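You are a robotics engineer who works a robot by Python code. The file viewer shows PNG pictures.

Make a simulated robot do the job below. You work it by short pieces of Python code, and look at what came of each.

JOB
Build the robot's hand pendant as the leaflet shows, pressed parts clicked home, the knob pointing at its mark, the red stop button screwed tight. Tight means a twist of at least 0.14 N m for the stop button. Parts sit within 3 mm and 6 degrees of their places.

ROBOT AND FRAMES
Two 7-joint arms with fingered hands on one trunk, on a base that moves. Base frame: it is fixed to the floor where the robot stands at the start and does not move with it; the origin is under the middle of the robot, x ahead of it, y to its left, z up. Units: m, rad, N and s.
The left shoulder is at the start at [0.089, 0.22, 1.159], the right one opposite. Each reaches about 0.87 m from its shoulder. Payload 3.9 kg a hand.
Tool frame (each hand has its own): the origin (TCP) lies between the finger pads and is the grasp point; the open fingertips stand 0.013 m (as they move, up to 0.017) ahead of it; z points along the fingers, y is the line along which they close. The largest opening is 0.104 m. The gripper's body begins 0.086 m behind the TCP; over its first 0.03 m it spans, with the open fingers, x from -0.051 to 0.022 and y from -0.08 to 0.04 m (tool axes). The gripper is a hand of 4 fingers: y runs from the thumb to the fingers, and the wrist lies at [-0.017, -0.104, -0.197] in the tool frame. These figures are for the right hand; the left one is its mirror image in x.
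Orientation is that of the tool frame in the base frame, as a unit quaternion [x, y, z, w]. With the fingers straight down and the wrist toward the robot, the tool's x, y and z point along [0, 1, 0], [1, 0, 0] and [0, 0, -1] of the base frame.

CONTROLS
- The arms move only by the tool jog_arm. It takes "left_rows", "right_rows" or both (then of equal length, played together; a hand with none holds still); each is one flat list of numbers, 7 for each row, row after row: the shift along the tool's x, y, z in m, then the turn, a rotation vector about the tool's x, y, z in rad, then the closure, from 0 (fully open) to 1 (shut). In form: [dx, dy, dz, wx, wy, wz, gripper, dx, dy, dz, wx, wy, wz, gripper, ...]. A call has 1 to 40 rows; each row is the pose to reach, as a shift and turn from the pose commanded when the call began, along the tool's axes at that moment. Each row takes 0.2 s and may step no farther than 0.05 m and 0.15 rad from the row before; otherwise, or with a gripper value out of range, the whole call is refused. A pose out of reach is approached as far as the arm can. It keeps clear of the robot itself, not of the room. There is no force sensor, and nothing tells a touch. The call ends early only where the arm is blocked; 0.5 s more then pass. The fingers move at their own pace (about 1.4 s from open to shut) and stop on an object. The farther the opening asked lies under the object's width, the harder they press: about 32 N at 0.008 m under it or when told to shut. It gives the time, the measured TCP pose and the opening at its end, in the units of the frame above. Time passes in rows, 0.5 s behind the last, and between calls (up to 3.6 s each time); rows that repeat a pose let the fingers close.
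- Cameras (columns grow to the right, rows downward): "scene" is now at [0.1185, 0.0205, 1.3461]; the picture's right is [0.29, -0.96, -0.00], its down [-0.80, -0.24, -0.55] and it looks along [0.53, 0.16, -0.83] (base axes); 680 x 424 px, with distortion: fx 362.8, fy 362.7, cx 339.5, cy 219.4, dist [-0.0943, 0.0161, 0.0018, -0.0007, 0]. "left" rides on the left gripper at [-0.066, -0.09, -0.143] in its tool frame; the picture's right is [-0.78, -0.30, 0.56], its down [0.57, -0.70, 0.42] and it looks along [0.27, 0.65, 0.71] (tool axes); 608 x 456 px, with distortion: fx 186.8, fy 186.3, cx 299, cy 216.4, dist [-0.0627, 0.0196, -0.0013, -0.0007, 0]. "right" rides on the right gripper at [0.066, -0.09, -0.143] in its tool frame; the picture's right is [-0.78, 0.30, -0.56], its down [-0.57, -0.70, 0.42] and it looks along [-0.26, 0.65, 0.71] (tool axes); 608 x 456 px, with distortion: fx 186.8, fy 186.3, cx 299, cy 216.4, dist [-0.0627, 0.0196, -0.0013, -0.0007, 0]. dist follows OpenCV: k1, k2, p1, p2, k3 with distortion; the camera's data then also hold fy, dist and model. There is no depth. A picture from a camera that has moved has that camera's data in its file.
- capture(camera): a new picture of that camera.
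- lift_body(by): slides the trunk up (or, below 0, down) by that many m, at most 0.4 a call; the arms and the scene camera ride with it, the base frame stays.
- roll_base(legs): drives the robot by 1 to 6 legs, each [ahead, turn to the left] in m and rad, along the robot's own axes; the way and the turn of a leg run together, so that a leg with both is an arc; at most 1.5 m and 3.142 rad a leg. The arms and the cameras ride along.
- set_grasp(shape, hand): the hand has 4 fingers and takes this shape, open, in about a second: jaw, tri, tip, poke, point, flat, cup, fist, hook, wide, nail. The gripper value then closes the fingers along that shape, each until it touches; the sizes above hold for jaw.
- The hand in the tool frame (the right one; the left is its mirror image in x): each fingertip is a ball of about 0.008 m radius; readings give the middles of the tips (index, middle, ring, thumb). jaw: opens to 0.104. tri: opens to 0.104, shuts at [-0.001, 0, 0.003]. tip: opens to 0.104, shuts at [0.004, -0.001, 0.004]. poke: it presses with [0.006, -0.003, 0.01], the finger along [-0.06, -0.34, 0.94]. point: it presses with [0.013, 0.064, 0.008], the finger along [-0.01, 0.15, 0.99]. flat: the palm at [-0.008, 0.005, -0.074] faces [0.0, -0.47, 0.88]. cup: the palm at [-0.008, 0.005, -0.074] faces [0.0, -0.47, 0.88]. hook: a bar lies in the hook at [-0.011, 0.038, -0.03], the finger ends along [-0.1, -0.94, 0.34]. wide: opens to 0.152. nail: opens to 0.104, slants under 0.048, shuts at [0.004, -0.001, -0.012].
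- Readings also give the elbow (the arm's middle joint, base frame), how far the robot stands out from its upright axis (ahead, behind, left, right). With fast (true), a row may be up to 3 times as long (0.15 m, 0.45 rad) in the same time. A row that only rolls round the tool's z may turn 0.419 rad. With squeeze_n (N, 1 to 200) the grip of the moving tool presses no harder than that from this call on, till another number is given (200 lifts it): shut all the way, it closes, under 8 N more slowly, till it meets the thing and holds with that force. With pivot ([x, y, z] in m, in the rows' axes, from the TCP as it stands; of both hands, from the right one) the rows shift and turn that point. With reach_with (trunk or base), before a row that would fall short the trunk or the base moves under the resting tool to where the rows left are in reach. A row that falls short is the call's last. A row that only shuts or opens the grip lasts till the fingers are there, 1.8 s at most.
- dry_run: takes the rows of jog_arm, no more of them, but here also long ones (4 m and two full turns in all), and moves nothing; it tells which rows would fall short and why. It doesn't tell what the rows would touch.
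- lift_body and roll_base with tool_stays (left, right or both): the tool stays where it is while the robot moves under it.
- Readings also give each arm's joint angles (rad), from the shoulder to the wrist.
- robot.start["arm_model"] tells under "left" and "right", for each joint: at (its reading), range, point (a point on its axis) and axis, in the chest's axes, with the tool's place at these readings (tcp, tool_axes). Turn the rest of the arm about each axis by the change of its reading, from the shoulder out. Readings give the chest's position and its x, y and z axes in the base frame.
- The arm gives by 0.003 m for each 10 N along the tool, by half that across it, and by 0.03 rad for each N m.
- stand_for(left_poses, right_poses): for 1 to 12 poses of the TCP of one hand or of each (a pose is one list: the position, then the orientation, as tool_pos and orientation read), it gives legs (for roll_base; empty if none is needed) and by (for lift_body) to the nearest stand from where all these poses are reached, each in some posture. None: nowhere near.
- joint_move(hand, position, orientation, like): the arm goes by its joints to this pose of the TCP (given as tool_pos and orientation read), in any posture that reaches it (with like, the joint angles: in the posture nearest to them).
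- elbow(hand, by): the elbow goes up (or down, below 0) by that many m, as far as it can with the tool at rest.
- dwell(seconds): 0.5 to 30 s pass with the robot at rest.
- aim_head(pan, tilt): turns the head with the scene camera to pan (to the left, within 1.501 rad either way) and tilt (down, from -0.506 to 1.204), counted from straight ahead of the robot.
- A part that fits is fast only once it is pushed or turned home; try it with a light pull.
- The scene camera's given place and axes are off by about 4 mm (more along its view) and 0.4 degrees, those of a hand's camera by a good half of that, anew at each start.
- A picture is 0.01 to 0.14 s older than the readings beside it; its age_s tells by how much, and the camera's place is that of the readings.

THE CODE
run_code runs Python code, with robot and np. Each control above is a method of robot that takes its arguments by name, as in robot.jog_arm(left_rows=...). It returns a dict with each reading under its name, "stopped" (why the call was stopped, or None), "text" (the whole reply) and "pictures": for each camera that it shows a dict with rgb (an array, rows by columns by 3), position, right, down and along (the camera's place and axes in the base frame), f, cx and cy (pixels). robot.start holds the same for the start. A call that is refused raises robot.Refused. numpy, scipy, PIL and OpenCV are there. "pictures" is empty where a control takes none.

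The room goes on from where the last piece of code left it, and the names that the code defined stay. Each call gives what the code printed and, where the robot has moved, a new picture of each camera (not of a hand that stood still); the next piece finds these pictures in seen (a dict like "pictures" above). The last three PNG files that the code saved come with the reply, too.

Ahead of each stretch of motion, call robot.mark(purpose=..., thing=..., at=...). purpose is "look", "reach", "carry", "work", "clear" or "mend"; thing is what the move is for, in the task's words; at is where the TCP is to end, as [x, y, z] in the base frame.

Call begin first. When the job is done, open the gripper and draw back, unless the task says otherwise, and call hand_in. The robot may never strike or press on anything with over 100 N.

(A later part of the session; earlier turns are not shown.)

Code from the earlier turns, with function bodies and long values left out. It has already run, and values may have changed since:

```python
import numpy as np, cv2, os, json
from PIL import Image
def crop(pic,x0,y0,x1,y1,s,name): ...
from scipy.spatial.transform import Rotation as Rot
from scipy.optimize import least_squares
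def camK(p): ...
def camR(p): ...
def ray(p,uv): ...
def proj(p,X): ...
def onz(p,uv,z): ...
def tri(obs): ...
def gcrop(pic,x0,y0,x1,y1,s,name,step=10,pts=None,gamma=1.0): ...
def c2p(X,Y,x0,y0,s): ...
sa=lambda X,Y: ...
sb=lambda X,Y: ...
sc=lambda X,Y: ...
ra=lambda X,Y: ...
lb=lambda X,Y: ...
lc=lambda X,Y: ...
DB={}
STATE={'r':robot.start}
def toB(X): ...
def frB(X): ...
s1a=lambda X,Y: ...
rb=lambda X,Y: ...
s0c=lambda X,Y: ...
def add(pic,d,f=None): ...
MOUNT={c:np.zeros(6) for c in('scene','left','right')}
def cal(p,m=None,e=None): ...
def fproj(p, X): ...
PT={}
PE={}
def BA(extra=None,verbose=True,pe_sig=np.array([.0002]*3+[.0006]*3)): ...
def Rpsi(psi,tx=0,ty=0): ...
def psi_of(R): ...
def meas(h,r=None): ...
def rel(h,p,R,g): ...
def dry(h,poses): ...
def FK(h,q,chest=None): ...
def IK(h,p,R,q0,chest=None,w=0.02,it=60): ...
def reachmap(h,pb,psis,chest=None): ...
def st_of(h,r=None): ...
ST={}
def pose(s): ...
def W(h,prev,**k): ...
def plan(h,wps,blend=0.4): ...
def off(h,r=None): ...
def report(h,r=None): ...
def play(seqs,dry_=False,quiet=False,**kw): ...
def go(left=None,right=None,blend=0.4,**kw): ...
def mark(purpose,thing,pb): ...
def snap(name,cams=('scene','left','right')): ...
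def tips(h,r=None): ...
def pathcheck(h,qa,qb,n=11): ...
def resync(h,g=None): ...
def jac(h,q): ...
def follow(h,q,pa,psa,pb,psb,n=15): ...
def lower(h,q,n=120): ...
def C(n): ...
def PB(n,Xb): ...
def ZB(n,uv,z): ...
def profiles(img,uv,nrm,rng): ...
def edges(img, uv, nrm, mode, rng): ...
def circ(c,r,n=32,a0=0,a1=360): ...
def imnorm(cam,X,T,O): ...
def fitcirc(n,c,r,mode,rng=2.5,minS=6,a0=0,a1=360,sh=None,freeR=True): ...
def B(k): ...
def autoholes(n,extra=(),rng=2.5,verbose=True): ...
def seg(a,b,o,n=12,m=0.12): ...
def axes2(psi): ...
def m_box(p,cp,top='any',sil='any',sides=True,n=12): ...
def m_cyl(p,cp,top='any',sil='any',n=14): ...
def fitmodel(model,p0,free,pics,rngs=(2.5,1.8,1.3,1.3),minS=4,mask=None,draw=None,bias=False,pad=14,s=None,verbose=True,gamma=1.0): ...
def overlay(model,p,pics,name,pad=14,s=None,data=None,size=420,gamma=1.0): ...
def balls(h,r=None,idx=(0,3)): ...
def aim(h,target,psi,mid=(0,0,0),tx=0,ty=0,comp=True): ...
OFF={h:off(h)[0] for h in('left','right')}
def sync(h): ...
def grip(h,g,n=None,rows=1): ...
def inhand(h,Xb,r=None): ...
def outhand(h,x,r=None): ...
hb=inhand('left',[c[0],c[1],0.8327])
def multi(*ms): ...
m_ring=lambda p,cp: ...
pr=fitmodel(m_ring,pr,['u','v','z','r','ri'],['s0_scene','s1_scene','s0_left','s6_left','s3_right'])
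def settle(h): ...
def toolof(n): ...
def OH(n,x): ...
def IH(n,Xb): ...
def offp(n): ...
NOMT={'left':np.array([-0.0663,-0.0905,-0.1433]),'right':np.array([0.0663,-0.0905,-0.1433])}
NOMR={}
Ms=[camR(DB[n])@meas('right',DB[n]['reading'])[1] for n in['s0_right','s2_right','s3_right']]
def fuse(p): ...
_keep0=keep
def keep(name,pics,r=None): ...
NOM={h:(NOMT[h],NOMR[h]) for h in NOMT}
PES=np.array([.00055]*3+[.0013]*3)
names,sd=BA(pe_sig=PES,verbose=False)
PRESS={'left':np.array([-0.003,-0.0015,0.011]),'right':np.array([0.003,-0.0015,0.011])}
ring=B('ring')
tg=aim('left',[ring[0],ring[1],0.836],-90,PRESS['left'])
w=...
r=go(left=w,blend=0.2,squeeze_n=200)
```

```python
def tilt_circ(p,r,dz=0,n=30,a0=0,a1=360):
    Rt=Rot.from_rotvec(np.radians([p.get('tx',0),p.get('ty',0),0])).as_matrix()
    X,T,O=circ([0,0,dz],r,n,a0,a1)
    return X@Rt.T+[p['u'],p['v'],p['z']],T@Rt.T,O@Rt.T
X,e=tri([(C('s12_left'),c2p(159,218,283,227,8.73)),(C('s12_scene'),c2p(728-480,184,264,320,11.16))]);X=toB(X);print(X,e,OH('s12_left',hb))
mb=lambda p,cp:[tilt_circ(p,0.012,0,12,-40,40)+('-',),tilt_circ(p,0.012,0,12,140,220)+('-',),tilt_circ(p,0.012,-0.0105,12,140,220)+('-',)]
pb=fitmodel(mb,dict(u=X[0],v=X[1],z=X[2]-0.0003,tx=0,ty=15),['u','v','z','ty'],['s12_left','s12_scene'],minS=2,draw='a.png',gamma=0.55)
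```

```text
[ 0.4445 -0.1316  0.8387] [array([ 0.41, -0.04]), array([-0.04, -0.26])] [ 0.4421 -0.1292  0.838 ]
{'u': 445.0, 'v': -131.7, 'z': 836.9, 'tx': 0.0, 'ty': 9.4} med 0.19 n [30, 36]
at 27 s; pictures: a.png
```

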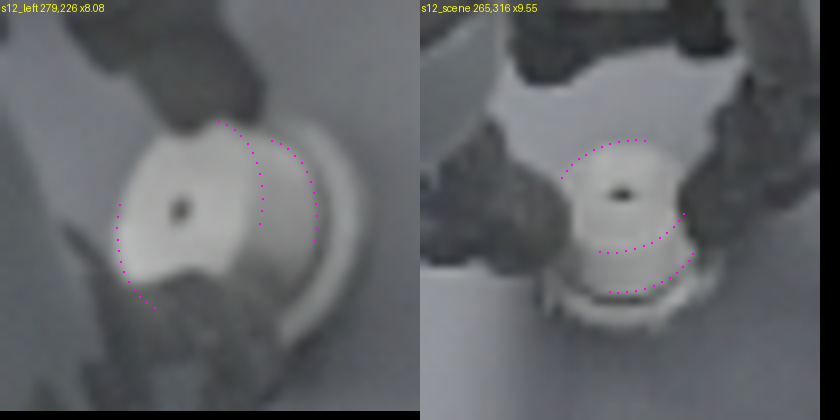

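```python
hb2=(IH('s12_left',X-[0,0,0.0004])*0.6+hb*0.4)
tg=aim('left',[ring[0],ring[1],0.8362],-90,hb2,tx=-2.5,ty=16)
mark('mend','buzzer',tg)
p0=ST['left'][:3]
r=go(left=[dict(p=(p0+tg)/2+[0,0,0.003],ty=9,tx=-1.5,t=0.4),dict(p=tg,ty=16,tx=-2.5,t=0.4)],blend=0.2,squeeze_n=15)
r=grip('left',0.66)
snap('s13',('left','scene'))
overlay(multi((m_ring,pr),(m_cyl,dict(u=ring[0],v=ring[1],z=0.836,r=0.012,h=0.007))),{},['s13_left','s13_scene'],'a.png',pad=12,gamma=0.55,size=480)
```

```text
left t 28.7 tcp [ 0.441  -0.1291  0.8392] psi -89.6 off mm [-1.8  2.1  0.6] deg [ 0.08 -0.04 -0.32] gap 0.0189 stopped None
left t 30.2 tcp [ 0.4427 -0.1288  0.838 ] psi -89.8 off mm [-0.1  2.4 -0.6] deg [ 0.23  0.04 -0.42] gap 0.0396 stopped None
[[ -9.   26.1   4.1]
 [ 10.8  -3.  -45.8]
 [ 30.3  -7.4 -54.1]
 [  0.2 -26.    1.9]]
at 30 s; pictures: scene, left, a.png
```

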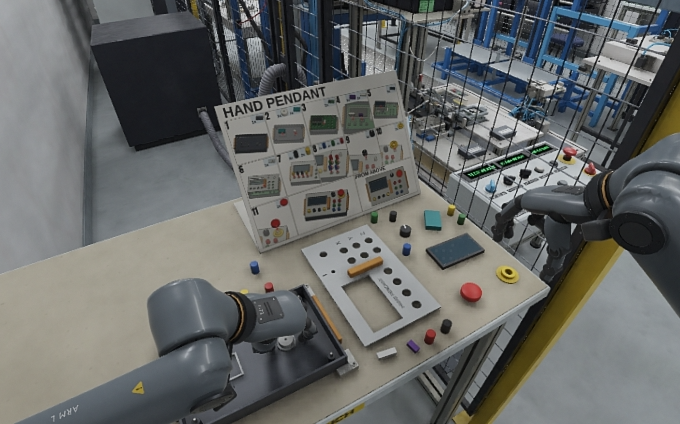

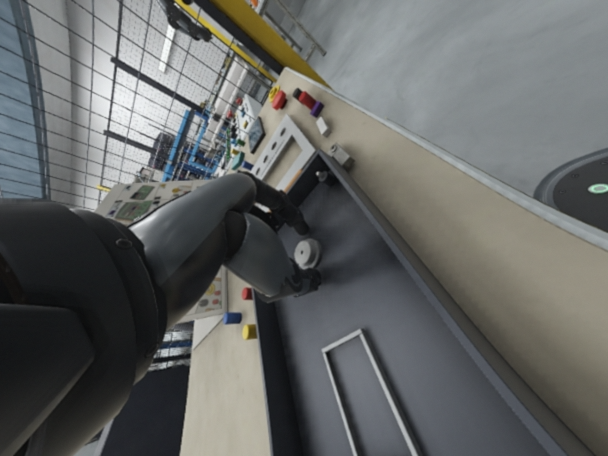

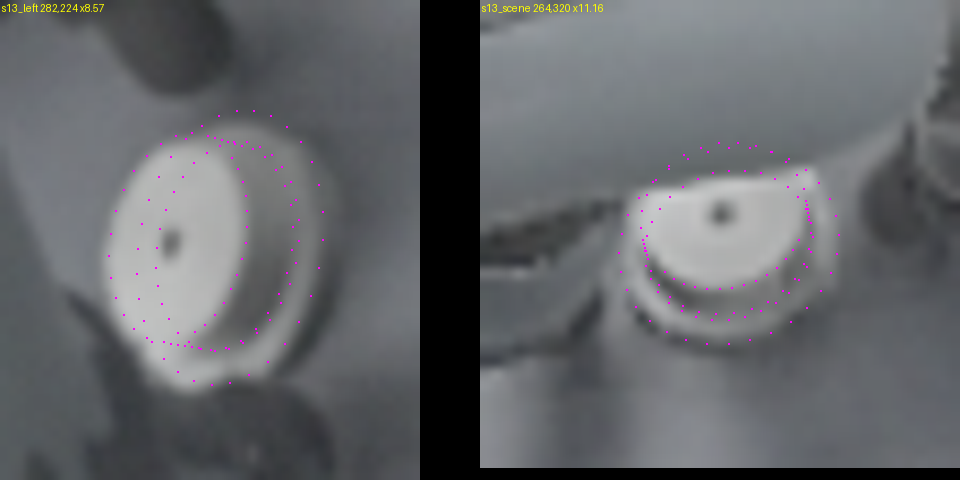

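```python
def resect(n,model,p={},rngs=(3,2,1.3),minS=3,sig=None,mask=None,verbose=True):
    sig=PES*1.5 if sig is None else sig
    e=PE.get(n,np.zeros(6)).copy()
    for rng in rngs:
        cam=cal(DB[n],None,e);E=model(p,toB(cam['position']));X,T,O=[np.vstack([q[j] for q in E]) for j in range(3)]
        uv,nr=imnorm(cam,X,T,O);d=np.zeros(len(X));st=d.copy();i=0
        for q in E:
            m=len(q[0]);d[i:i+m],st[i:i+m]=edges(cam['rgb'],uv[i:i+m],nr[i:i+m],q[3],rng);i+=m
        ok=st>minS
        if mask is not None:ok&=mask(n,uv,X)
        tg=uv+nr*d[:,None];Xw=frB(X[ok])
        f=least_squares(lambda y:np.r_[((fproj(cal(DB[n],None,y*1e-3),Xw)-tg[ok])*nr[ok]).sum(1),0.5*y*1e-3/sig],e*1e3,loss='cauchy',f_scale=0.4);e=f.x*1e-3
    PE[n]=e
    if verbose:print('resect',n,np.round(e*1e3,1),'n',ok.sum(),'med %.2f'%np.median(np.abs(f.fun[:-6])))
def rectedges(c,psi,a,b,mode,n=12,which=(0,1,2,3),m=0.12):
    e1,e2=axes2(psi);c=np.array(c,float)
    cs=[c+s1*a/2*e1+s2*b/2*e2 for s1,s2 in((1,1),(1,-1),(-1,-1),(-1,1))];ns=[e1,-e2,-e1,e2]
    return [seg(cs[i],cs[(i+1)%4],ns[i],n,m)+(mode,) for i in which]
m_frame=lambda p,cp:rectedges([p['u'],p['v'],p['z']],p['psi'],p['a'],p['b'],'-')+rectedges([p['u'],p['v'],p['z']],p['psi'],p['a']-2*p['w'],p['b']-2*p['w'],'+')
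c=np.mean([B('rect%d'%i) for i in(1,2,3,4)],0)
pf=fitmodel(m_frame,dict(u=c[0],v=c[1],z=c[2],psi=-0.5,a=0.042,b=0.062,w=0.003),['u','v','z','psi','a','b','w'],['s0_scene','s1_scene','s0_left','s6_scene','s9_left','s12_left','s13_left'])
pr=fitmodel(m_ring,pr,['u','v','z','r','ri'],['s0_scene','s1_scene','s0_left','s6_left','s3_right','s2_left'])
ringout=lambda p,cp:[circ([pr['u'],pr['v'],pr['z']],pr['r'],24,110,270)+('-',)]
resect('s13_left',multi((ringout,{}),(m_frame,pf)))
top=lambda p,cp:[circ([p['u'],p['v'],p['z']],0.012,30)+('-',)]
fitmodel(top,dict(u=pr['u'],v=pr['v'],z=0.836),['v','z'],['s13_left'])
tg=aim('left',[pr['u'],pr['v'],0.836],-90,PRESS['left'])
mark('work','buzzer',tg+[0,0,-0.008])
w=[dict(z=tg[2]+0.005,v=0.04),dict(p=tg+[0,0,0.008],tx=0,ty=0,t=0.5)]
s=plan('left',w,0.2);s2=s[-1].copy();s2[6]=1
r=play({'left':np.vstack([s,s2])},squeeze_n=200)
r=go(left=[dict(p=tg,v=0.03),dict(p=tg+[0,0,-0.009],v=0.015)],blend=0.2);print(np.array(r['left_fingertips'])*1e3,tips('left')[[0,3]]);snap('s14',('left','scene'));offp('s14_left')
overlay(multi((m_ring,pr),(m_cyl,dict(u=pr['u'],v=pr['v'],z=0.836,r=0.012,h=0.007))),{},['s14_left','s14_scene'],'a.png',pad=16,gamma=0.55,size=480)
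```

```text
{'u': 440.9, 'v': -19.6, 'z': 828.5, 'psi': 0.61, 'a': 42.2, 'b': 61.8, 'w': 3.0} med 0.21 n [96, 96, 96, 96, 72, 71, 54]
{'u': 441.3, 'v': -129.6, 'z': 828.8, 'r': 16.0, 'ri': 12.3} med 0.10 n [64, 64, 64, 64, 64, 64]
resect s13_left [ 0.2 -1.5 -1.5 -0.3 -0.5 -0.6] n 96 med 0.10
{'u': 441.3, 'v': -129.7, 'z': 836.4} med 0.10 n [28]
left t 34.0 tcp [ 0.445  -0.1312  0.8562] psi -90.1 off mm [-0.5  1.1  1.2] deg [-0.18 -0.32 -0.08] gap 0.0 stopped None
left t 35.5 tcp [ 0.4438 -0.1309  0.8425] psi -90.1 off mm [-1.7  1.4  4.5] deg [-0.36 -0.05 -0.08] gap 0.0021 stopped None
[[ -5.5 -13.8  -3.6]
 [ 11.2   1.5 -53.3]
 [ 29.7  -5.  -63.8]
 [  3.8  11.4  -6.2]] [[ 0.4384 -0.117   0.846 ]
 [ 0.4476 -0.1422  0.8488]]
s14_left tcp [ 0.4437 -0.13    0.8421] off [-1.8  2.3  4.1] [-0.41 -0.02 -0.03]
at 36 s; pictures: scene, left, a.png
```

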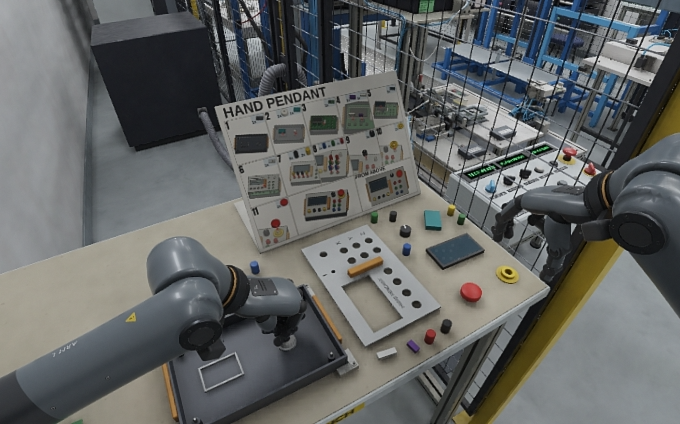

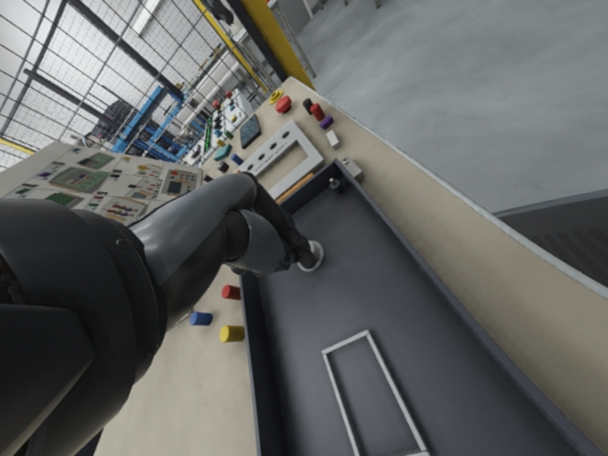

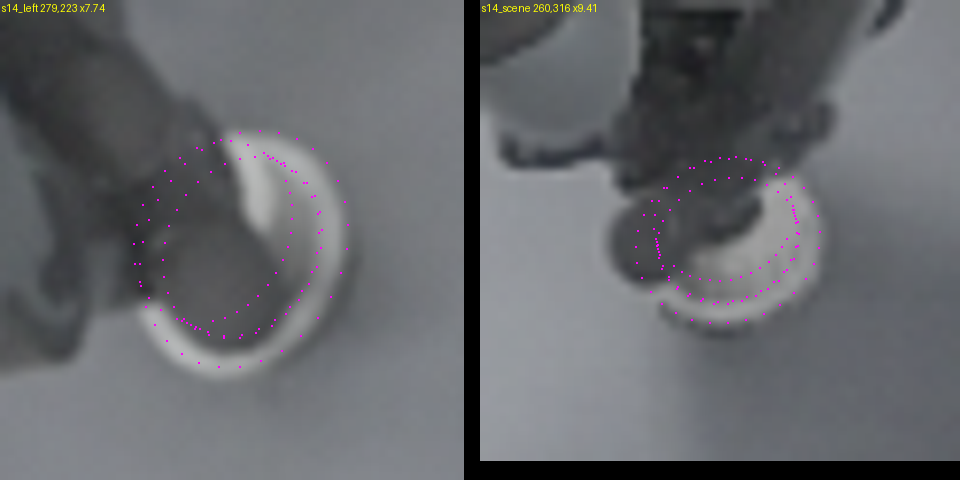

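```python
POKE={'left':np.array([-0.006,-0.003,0.010]),'right':np.array([0.006,-0.003,0.010])}
tg=aim('left',[pr['u'],pr['v'],0.836],-90,POKE['left'])
mark('work','buzzer',tg+[0,0,0.02])
r=go(left=[dict(p=tg+[0,0,0.02],g=0.9,v=0.06)],blend=0.2)
r=robot.set_grasp(shape='poke',hand='left');STATE['r']=r;ST['left'][6]=0;print(np.array(r['left_fingertips'])*1e3,r['left_finger_gap'])
snap('s15',('left','scene'));resect('s15_left',multi((ringout,{}),(m_frame,pf)))
fitmodel(top,dict(u=pr['u'],v=pr['v'],z=0.836),['v','z'],['s15_left'])
overlay(multi((m_ring,pr),(m_cyl,dict(u=pr['u'],v=pr['v'],z=0.836,r=0.012,h=0.007))),{},['s15_left','s15_scene'],'a.png',pad=25,gamma=0.55,size=480)
```

```text
left t 36.7 tcp [ 0.4475 -0.132   0.8658] psi -90.1 off mm [-1.   1.8 -0.2] deg [-0.09  0.13 -0.08] gap 0.0084 stopped None
[[ -6.2  -6.1   0.9]
 [ 10.   -2.6 -42.6]
 [ 30.2  -6.5 -48. ]
 [-17.5   3.3 -34.4]] 0.0
resect s15_left [ 0.8 -0.2  0.6  2.9 -0.7  0.6] n 116 med 0.20
{'u': 441.3, 'v': -130.0, 'z': 836.1} med 0.09 n [16]
at 38 s; pictures: scene, left, a.png
```

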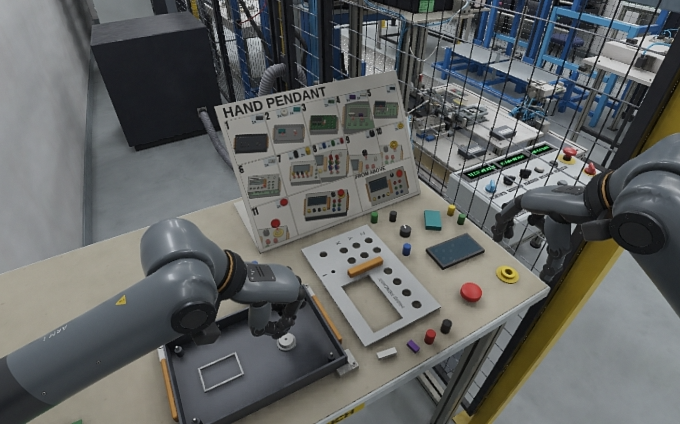

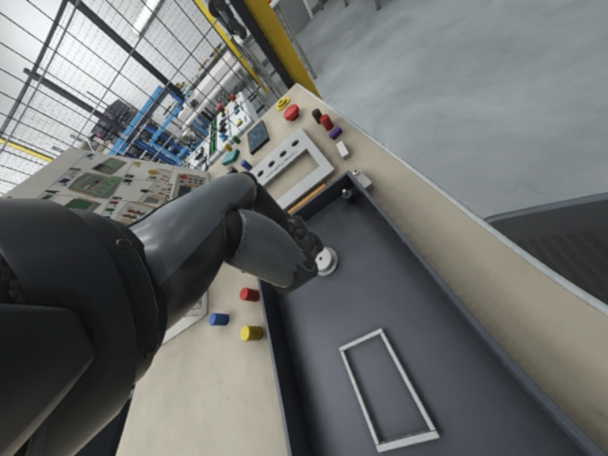

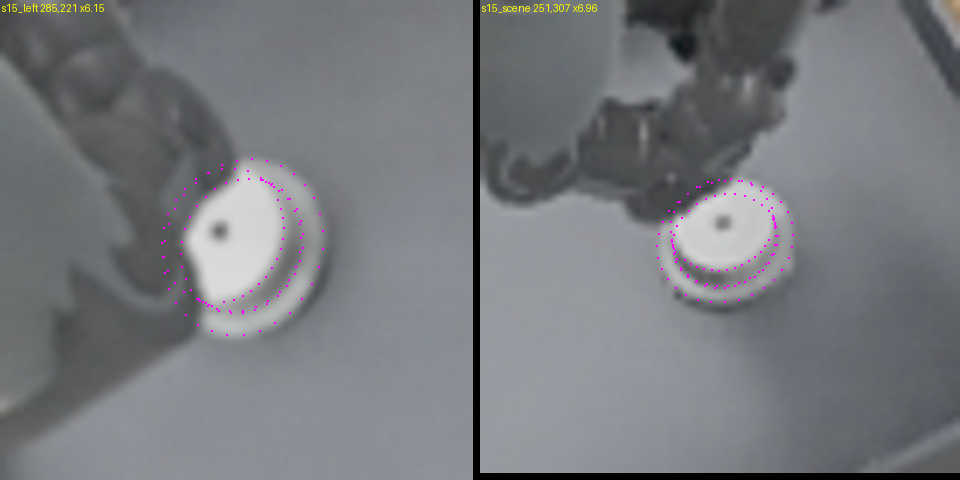

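```python
POKE={'left':np.array([-0.0062,-0.0055,0.009]),'right':np.array([0.0062,-0.0055,0.009])}
OFF['left']=np.array([-0.0012,0.0016,0.0002])
tg=aim('left',[pr['u'],pr['v'],0.836],-90,POKE['left'])
mark('work','buzzer',tg+[0,0,-0.003])
r=go(left=[dict(p=tg+[0,0,0.003],v=0.05),dict(p=tg+[0,0,-0.012],v=0.018)],blend=0.2);print(np.array(r['left_fingertips'])*1e3,tips('left')[[0,3]]);snap('s16',('left','scene'));offp('s16_left')
overlay(multi((m_ring,pr),(m_cyl,dict(u=pr['u'],v=pr['v'],z=0.836,r=0.012,h=0.007))),{},['s16_left','s16_scene'],'a.png',pad=25,gamma=0.55,size=400)
```

```text
left t 40.4 tcp [ 0.4469 -0.1378  0.8431] psi -90.1 off mm [-1.8 -1.1 10.3] deg [-0.36 -0.05 -0.08] gap 0.0 stopped None
[[ -5.9 -14.   -3.4]
 [ 11.2  -3.  -45.7]
 [ 29.5  -7.  -53.9]
 [-17.8  -0.2 -34.3]] [[ 0.4411 -0.1237  0.8464]
 [ 0.4291 -0.1373  0.8774]]
s16_left tcp [ 0.4475 -0.138   0.8431] off [-1.2 -1.3 10.3] [-0.38 -0.03 -0.06]
at 40 s; pictures: scene, left, a.png
```

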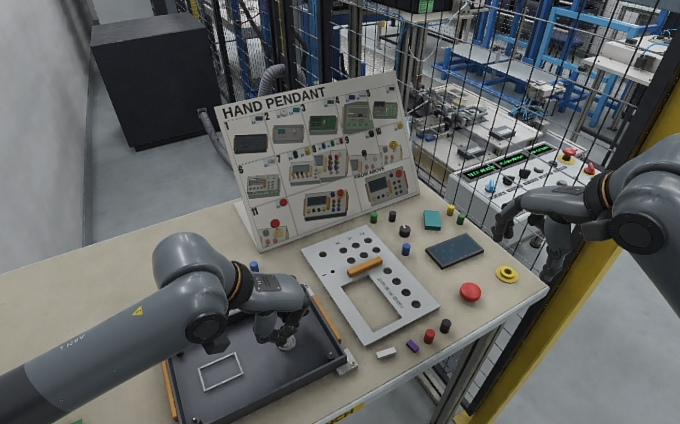

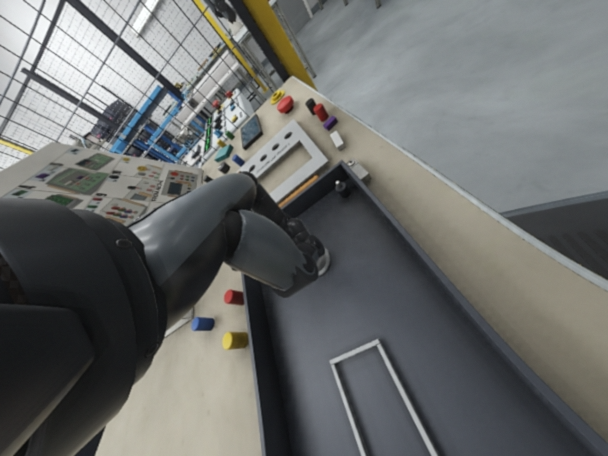

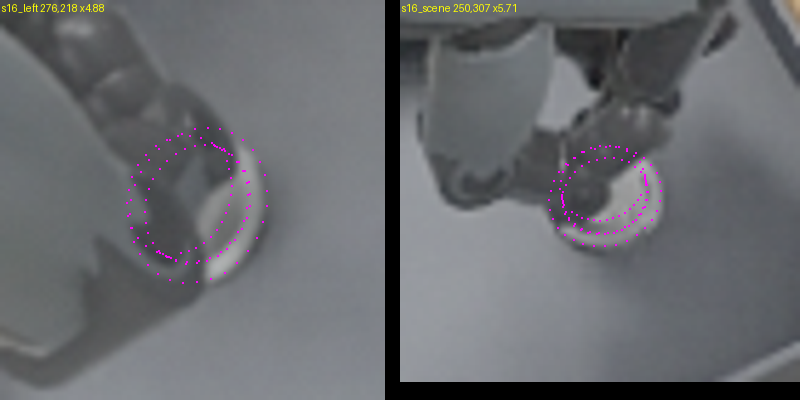

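```python
MIDT={'left':np.array([-0.0036,-0.001,0.0033]),'right':np.array([0.0036,-0.001,0.0033])}
tg=aim('left',[pr['u'],pr['v'],0.8355],-90,MIDT['left'])
mark('work','buzzer',tg)
r=go(left=[dict(p=tg+[0,0,0.038],v=0.08)],blend=0.2)
r=robot.set_grasp(shape='tip',hand='left');STATE['r']=r
r=grip('left',0.64)
r=go(left=[dict(p=tg,v=0.06)],blend=0.3)
r=grip('left',1.0,2);snap('s17',('left',))
r=go(left=[dict(d=[0,0,0.007],v=0.012)],blend=0.2);print(np.array(r['left_fingertips'])*1e3);snap('s18',('left','scene'))
overlay(multi((m_ring,pr),(m_cyl,dict(u=pr['u'],v=pr['v'],z=0.836,r=0.012,h=0.007))),{},['s17_left','s18_left','s18_scene'],'a.png',pad=16,gamma=0.55,size=400)
```

```text
left t 41.7 tcp [ 0.445  -0.131   0.8772] psi -90.1 off mm [-1.2  1.2  0.6] deg [-0.09  0.13 -0.08] gap 0.0 stopped None
left t 44.5 tcp [ 0.4452 -0.1309  0.877 ] psi -90.1 off mm [-0.9  1.3  0.4] deg [-0.18  0.27 -0.08] gap 0.0377 stopped None
[[ -7.9  25.6   4.5]
 [ 10.8  -4.4 -45.4]
 [ 29.5  -7.  -53.9]
 [ -0.1 -28.1   3.3]]
left t 45.8 tcp [ 0.4459 -0.1309  0.8384] psi -90.1 off mm [-0.3  1.3 -0.2] deg [-0.18  0.27 -0.08] gap 0.038 stopped None
left t 47.1 tcp [ 0.4458 -0.131   0.8389] psi -90.1 off mm [-0.3  1.2  0.3] deg [-0.18  0.27 -0.08] gap 0.0229 stopped None
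[[ -7.6  17.6   3.8]
 [ 11.   -3.5 -47.1]
 [ 29.5  -7.2 -56.3]
 [  0.  -18.6   2.8]]
left t 48.1 tcp [ 0.4452 -0.1304  0.8459] psi -90.1 off mm [-0.9  1.8  0.3] deg [-0.18  0.27 -0.08] gap 0.0181 stopped None
[[ -7.3  17.3   4.2]
 [ 10.5  -2.5 -49.1]
 [ 29.9  -6.7 -57. ]
 [  0.  -18.6   2.8]]
at 48 s; pictures: scene, left, a.png
```

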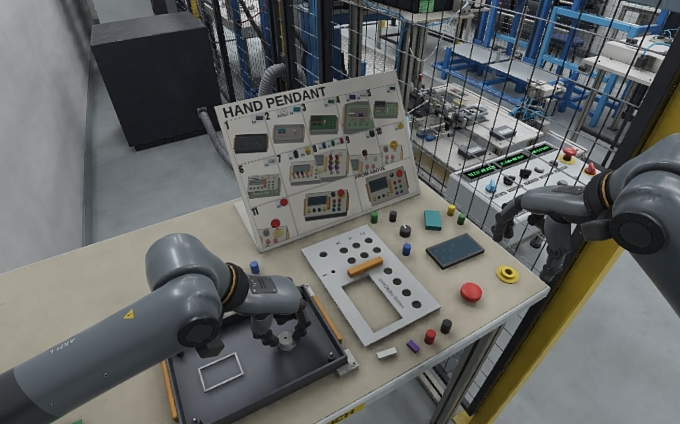

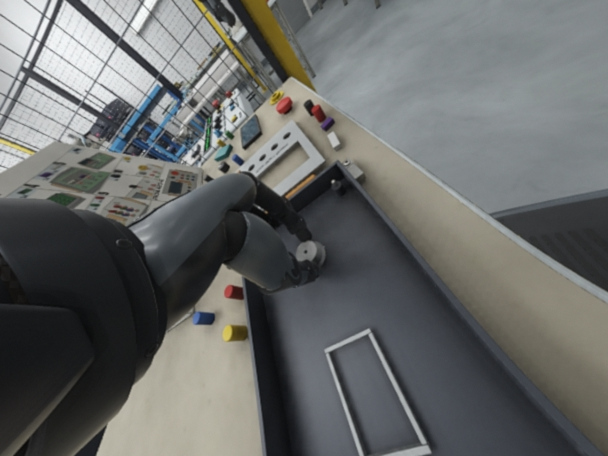

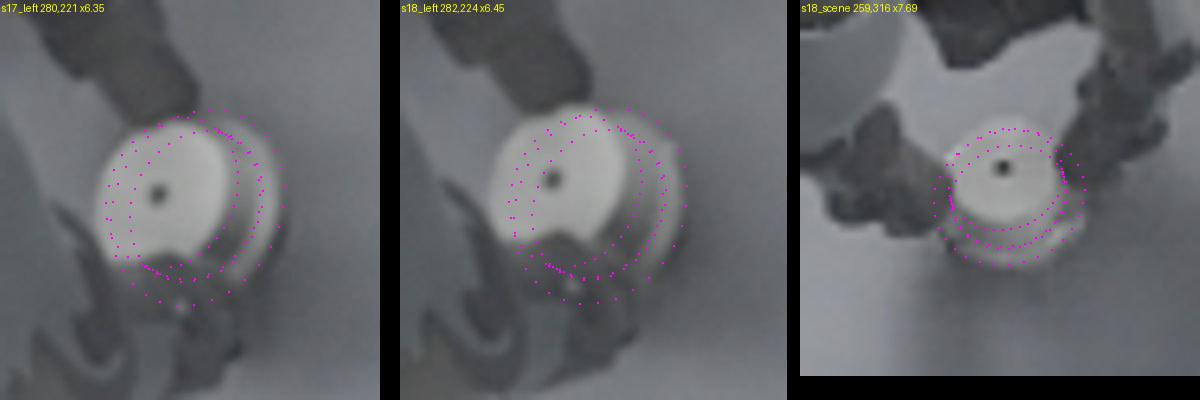

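```python
L1=B('leaf1');L2=B('leaf2');LT=np.array([0.8056,-0.5684,1.0875])
ex=(L2-L1)/np.linalg.norm(L2-L1);ey=LT-L2;ey-=ex*(ey@ex);Hh=np.linalg.norm(ey);ey/=Hh;print(Hh,np.linalg.norm(L2-L1))
def rect_leaf(n,x0,x1,y0,y1,res=0.00025,gamma=0.7):
    xs=np.arange(x0,x1,res);ys=np.arange(y1,y0,-res);Xg,Yg=np.meshgrid(xs,ys)
    P=L1+Xg[...,None]*ex+Yg[...,None]*ey;uv=fproj(C(n),frB(P.reshape(-1,3))).reshape(*Xg.shape,2).astype(np.float32)
    im=cv2.remap(np.asarray(DB[n]['rgb']),uv[...,0],uv[...,1],cv2.INTER_CUBIC)
    return (255*(im/255.)**gamma).astype(np.uint8)
Image.fromarray(rect_leaf('s4_left',0,0.42,0.08,0.29,0.0003)).save('a.png')
Image.fromarray(rect_leaf('s2_right',0,0.42,0.0,0.29,0.0003)).save('b.png')
Image.fromarray(rect_leaf('s18_scene',0,0.42,0.0,0.29,0.0003)).save('c.png')
```

```text
0.2997803100876988 0.4185106209484263
at 48 s; pictures: a.png, b.png, c.png
```

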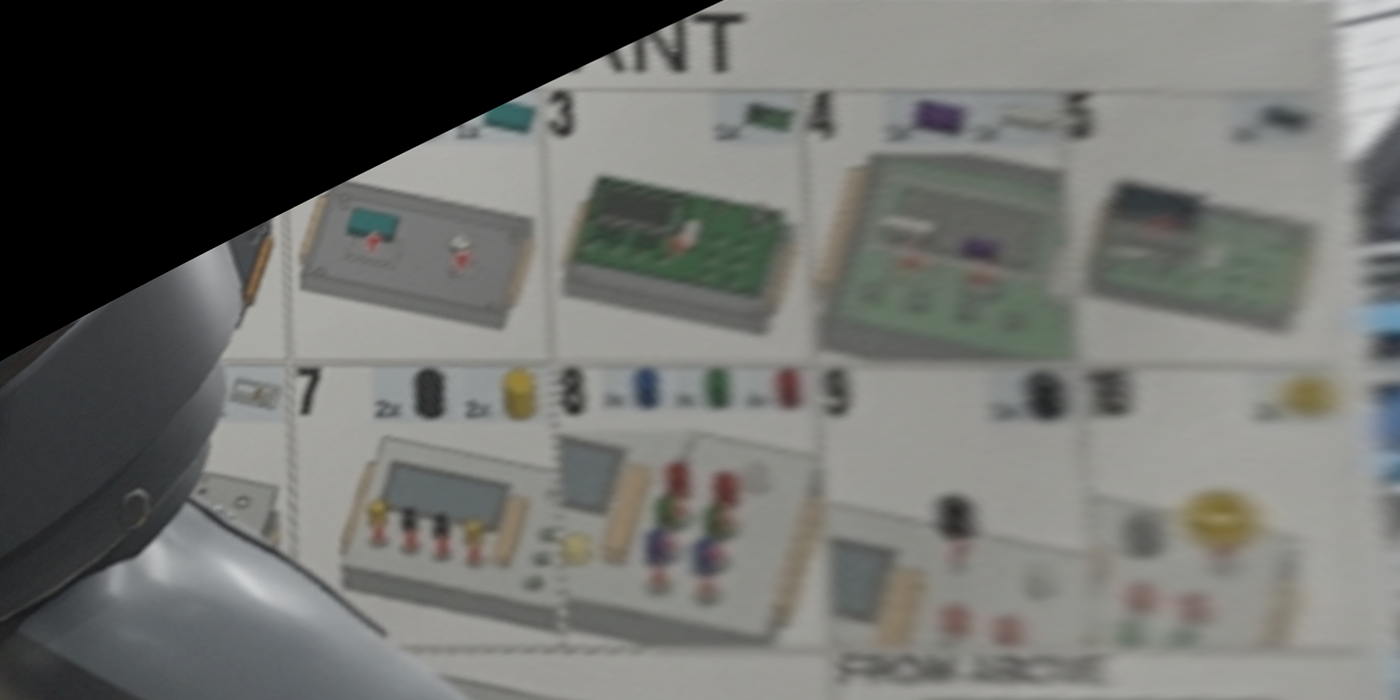

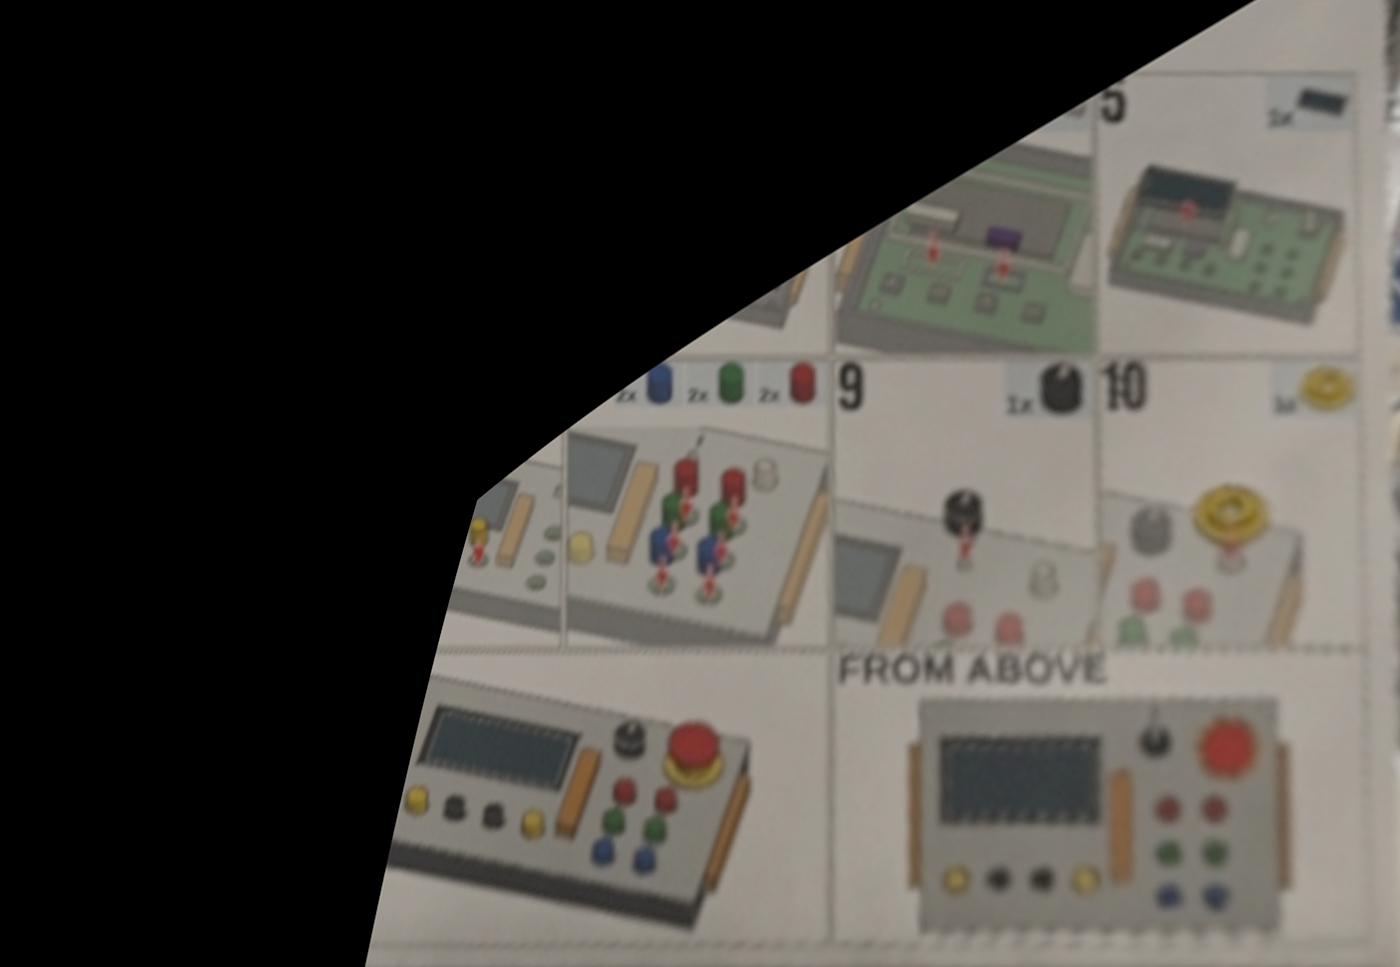

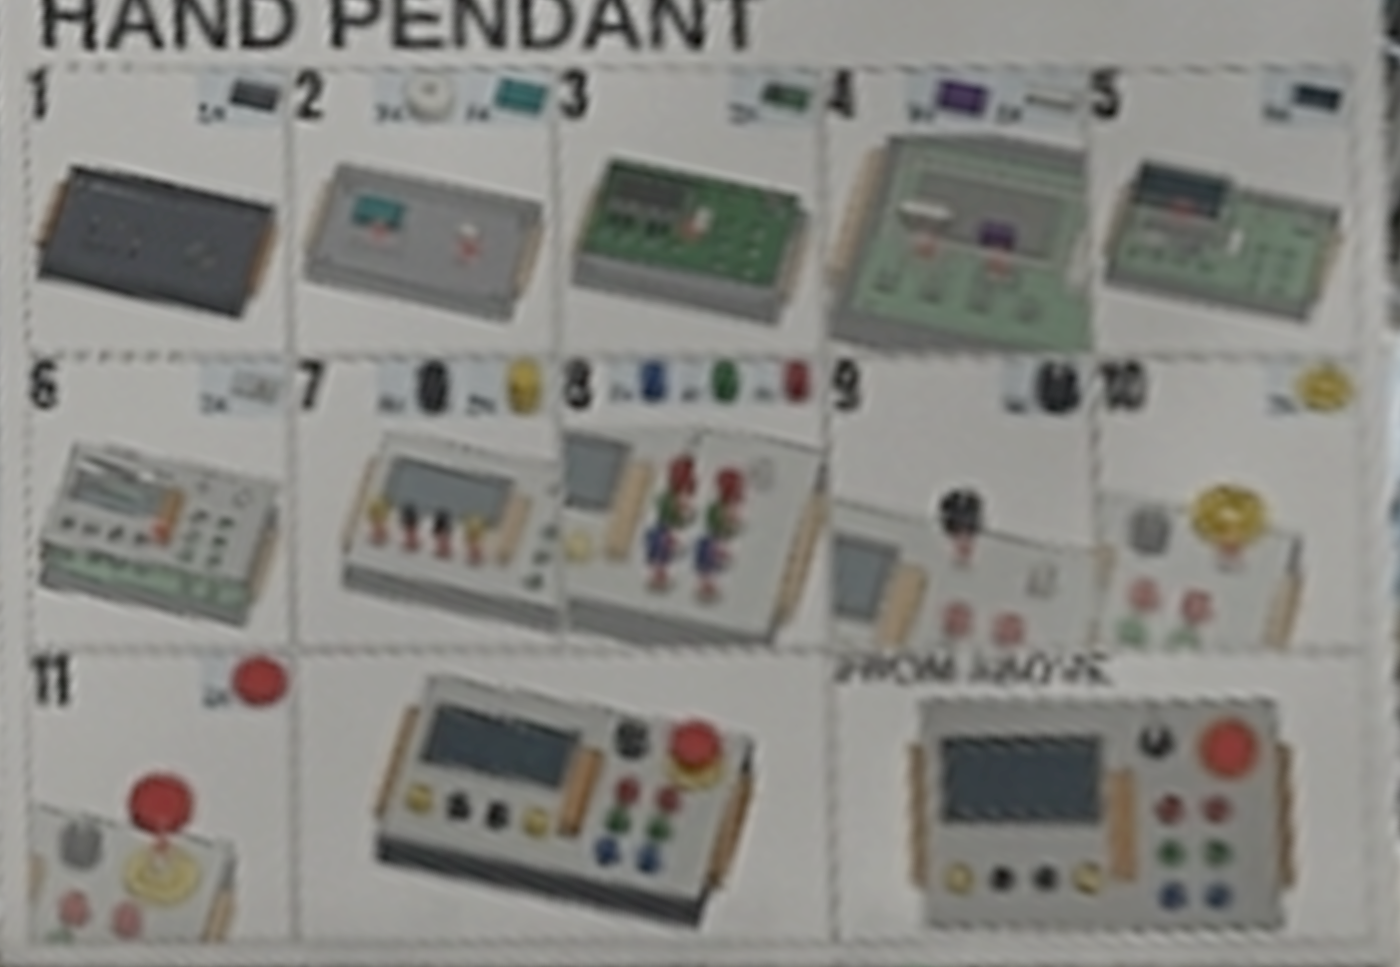

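```python
for n in['s17_left','s18_left','s12_left','s9_left']:resect(n,multi((ringout,{}),(m_frame,pf)))
for n in['s17_left','s18_left']:fitmodel(top,dict(u=pr['u'],v=pr['v'],z=0.837),['v','z'],[n],rngs=(4,2,1.3))
capfit={}
for k,pics in [('yel1',['s7_left','s8_left','s4_left','s0_scene','s6_right']),('red1',['s7_left','s8_left','s4_left','s6_right']),('blue1',['s7_left','s8_left','s4_left','s0_scene','s6_right']),('red2',['s2_left','s6_left','s0_scene','s1_scene','s3_right'])]:
    b=B(k);capfit[k]=fitmodel(lambda p,cp:m_cyl(p,cp,top=None),dict(u=b[0],v=b[1],z=b[2],r=0.0075,h=0.02),['u','v','z','r','h'],pics)
gcrop(DB['s9_left'],330,310,480,456,8,'a.png',gamma=0.7,pts=np.vstack([PB('s9_left',e[0]-[0,0,dz]) for dz in(0,0.004) for e in rectedges([pf['u'],pf['v'],pf['z']],pf['psi'],pf['a']-0.006,pf['b']-0.006,'',n=3)+rectedges([pf['u'],pf['v'],pf['z']],pf['psi'],pf['a'],pf['b'],'',n=3)]))
```

```text
resect s17_left [ 0.7 -0.8 -0.6  0.2  1.   0.6] n 94 med 0.10
resect s18_left [  5.5  -0.5  -1.1   0.5 -21.9  13.4] n 99 med 0.11
resect s12_left [-0.1 -0.4 -0.6 -0.2  4.7  0.4] n 94 med 0.10
resect s9_left [-0.1 -0.4 -0.1 -0.2  0.   0.8] n 87 med 0.10
{'u': 441.3, 'v': -128.8, 'z': 838.2} med 0.11 n [25]
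{'u': 441.3, 'v': -130.9, 'z': 839.2} med 0.27 n [25]
{'u': 559.7, 'v': -97.3, 'z': 841.4, 'r': 7.7, 'h': 22.1} med 0.19 n [32, 30, 35, 40, 33]
{'u': 554.0, 'v': -142.4, 'z': 841.5, 'r': 7.8, 'h': 22.6} med 0.19 n [39, 39, 40, 39]
{'u': 618.3, 'v': -135.4, 'z': 841.4, 'r': 7.8, 'h': 22.2} med 0.10 n [38, 40, 40, 40, 40]
{'u': 335.1, 'v': -341.1, 'z': 841.3, 'r': 7.7, 'h': 22.1} med 0.10 n [40, 40, 40, 40, 40]
at 48 s; pictures: a.png
```

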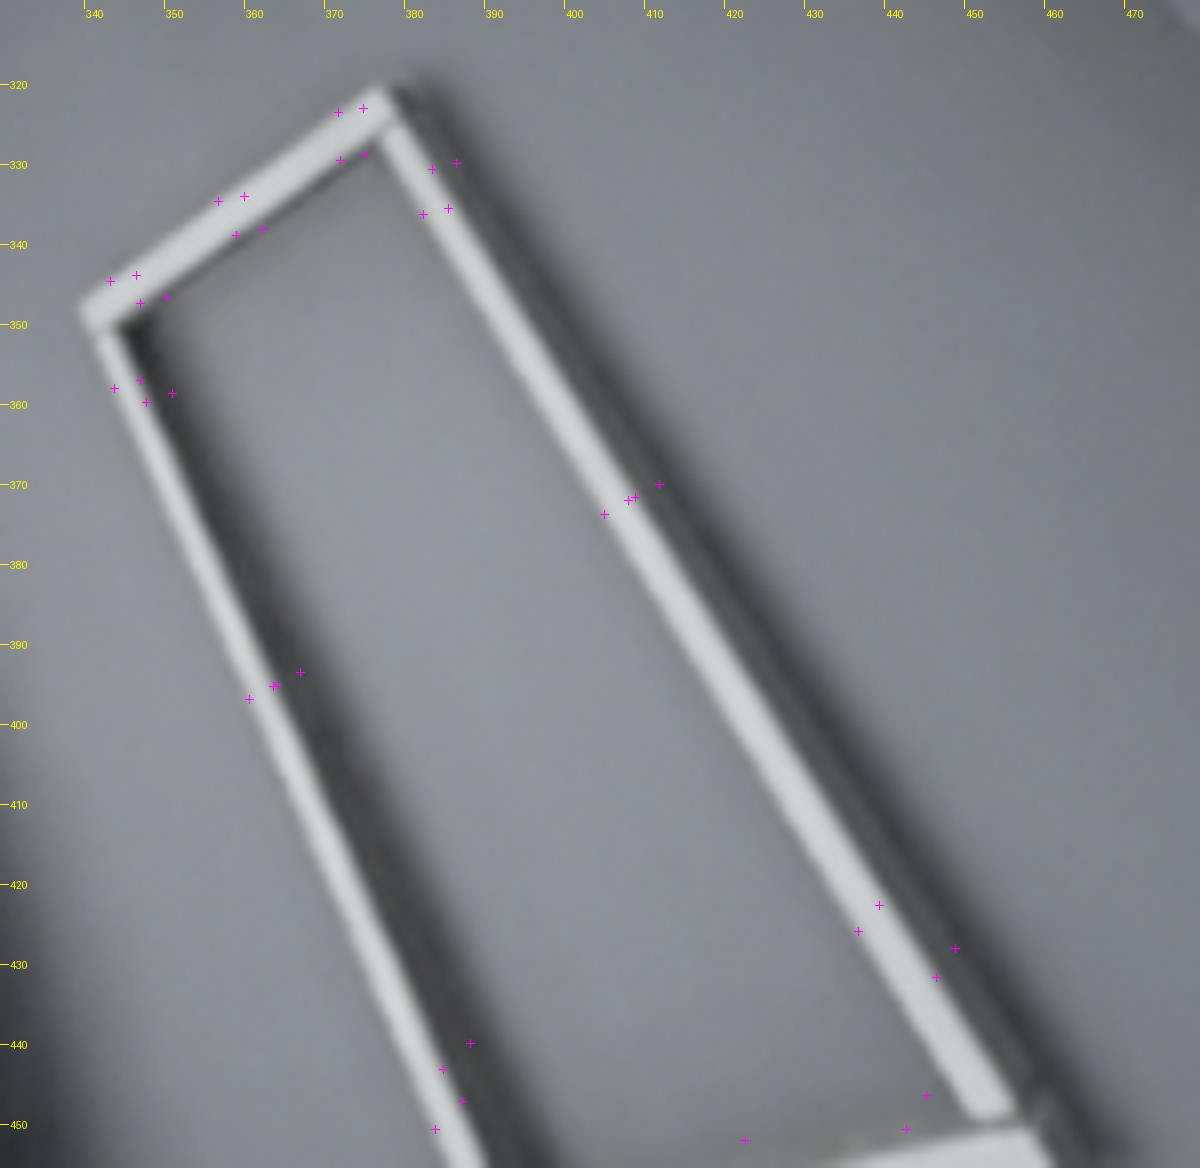

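```python
a=np.hstack([DB[n]['rgb'][280:400,255:375] for n in('s15_scene','s18_scene')]);gcrop(a,0,0,240,120,6,'a.png',gamma=0.7,step=1000)
d=np.clip(128+2*(DB['s18_scene']['rgb'].astype(int)-DB['s15_scene']['rgb'].astype(int)),0,255).astype(np.uint8);gcrop(d,140,260,400,424,4,'b.png',step=20)
```

```text
at 48 s; pictures: a.png, b.png
```

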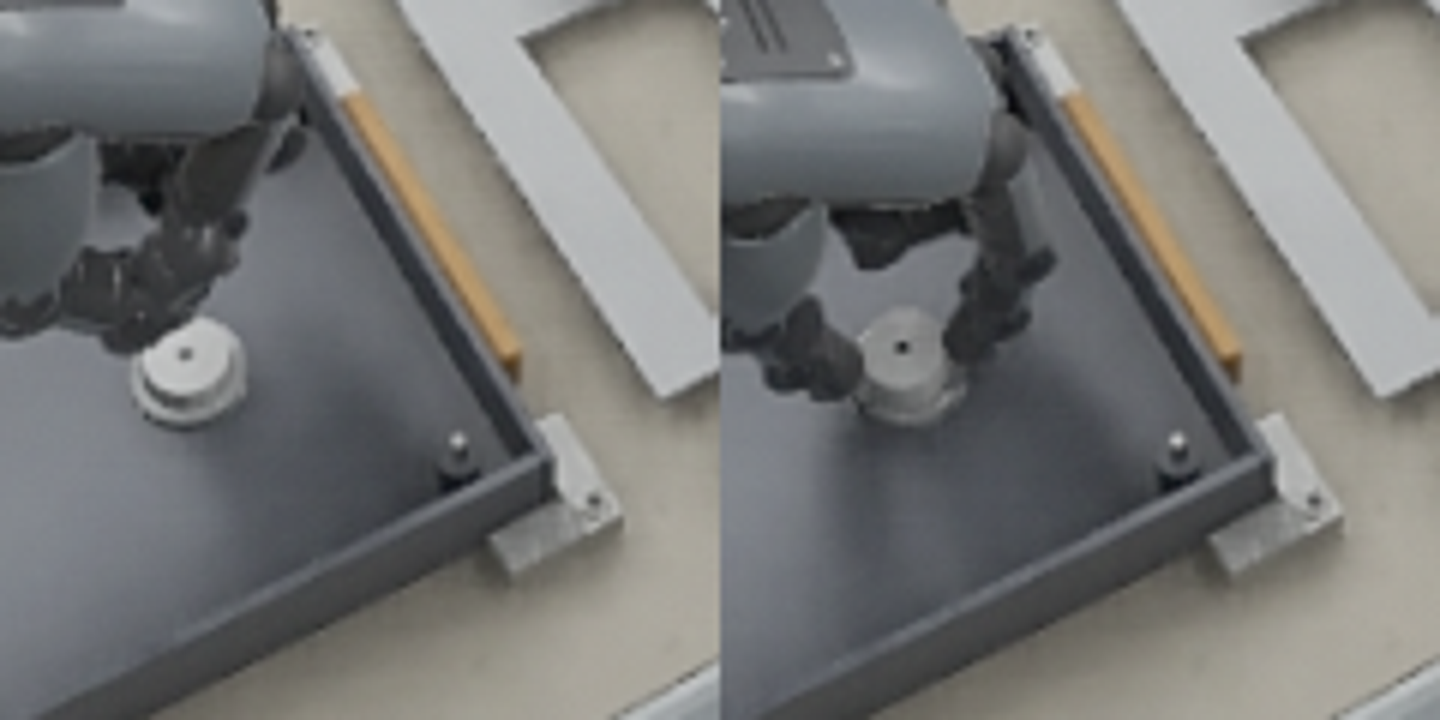

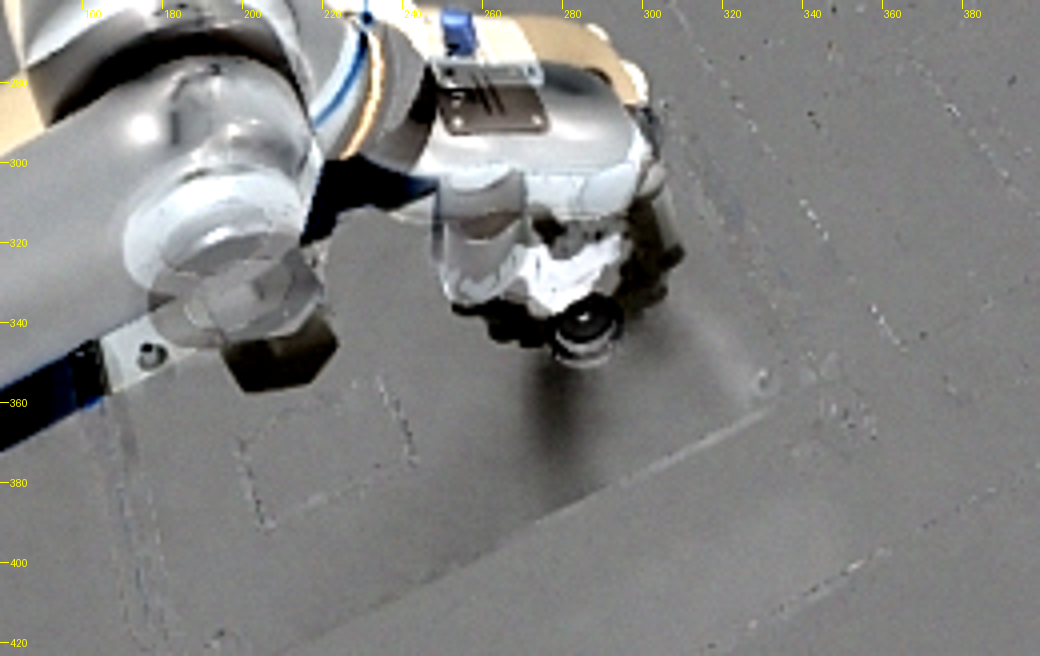

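```python
mark('carry','buzzer',ST['left'][:3]+[0,0,-0.008])
r=go(left=[dict(d=[0,0,-0.008],v=0.015)],blend=0.2)
r=grip('left',0.66);snap('s19',('left','scene'))
resect('s19_left',multi((ringout,{}),(m_frame,pf)),rngs=(2,1.5,1.3))
fitmodel(top,dict(u=pr['u'],v=pr['v'],z=0.836),['v','z'],['s19_left'])
fitmodel(top,dict(u=pr['u'],v=pr['v'],z=0.836),['u','v','z'],['s19_left','s19_scene'])
overlay(multi((m_ring,pr),(m_cyl,dict(u=pr['u'],v=pr['v'],z=0.836,r=0.012,h=0.007))),{},['s19_left','s19_scene'],'a.png',pad=10,gamma=0.55,size=400)
```

```text
left t 49.2 tcp [ 0.4448 -0.1303  0.8384] psi -90.1 off mm [-1.3  1.9  0.8] deg [-0.2   0.16 -0.08] gap 0.0181 stopped None
left t 50.5 tcp [ 0.4456 -0.1305  0.8377] psi -90.1 off mm [-0.5  1.7  0.1] deg [-0.18  0.27 -0.08] gap 0.0339 stopped None
[[ -9.1  25.4   3.6]
 [ 10.7  -3.1 -45.9]
 [ 29.4  -7.2 -55. ]
 [ -0.3 -27.3   3.1]]
resect s19_left [ 1.  -1.  -0.5 -0.2  0.4  0.2] n 95 med 0.10
{'u': 441.3, 'v': -129.9, 'z': 836.2} med 0.10 n [29]
{'u': 441.2, 'v': -129.6, 'z': 836.6} med 0.11 n [29, 30]
at 51 s; pictures: scene, left, a.png
```

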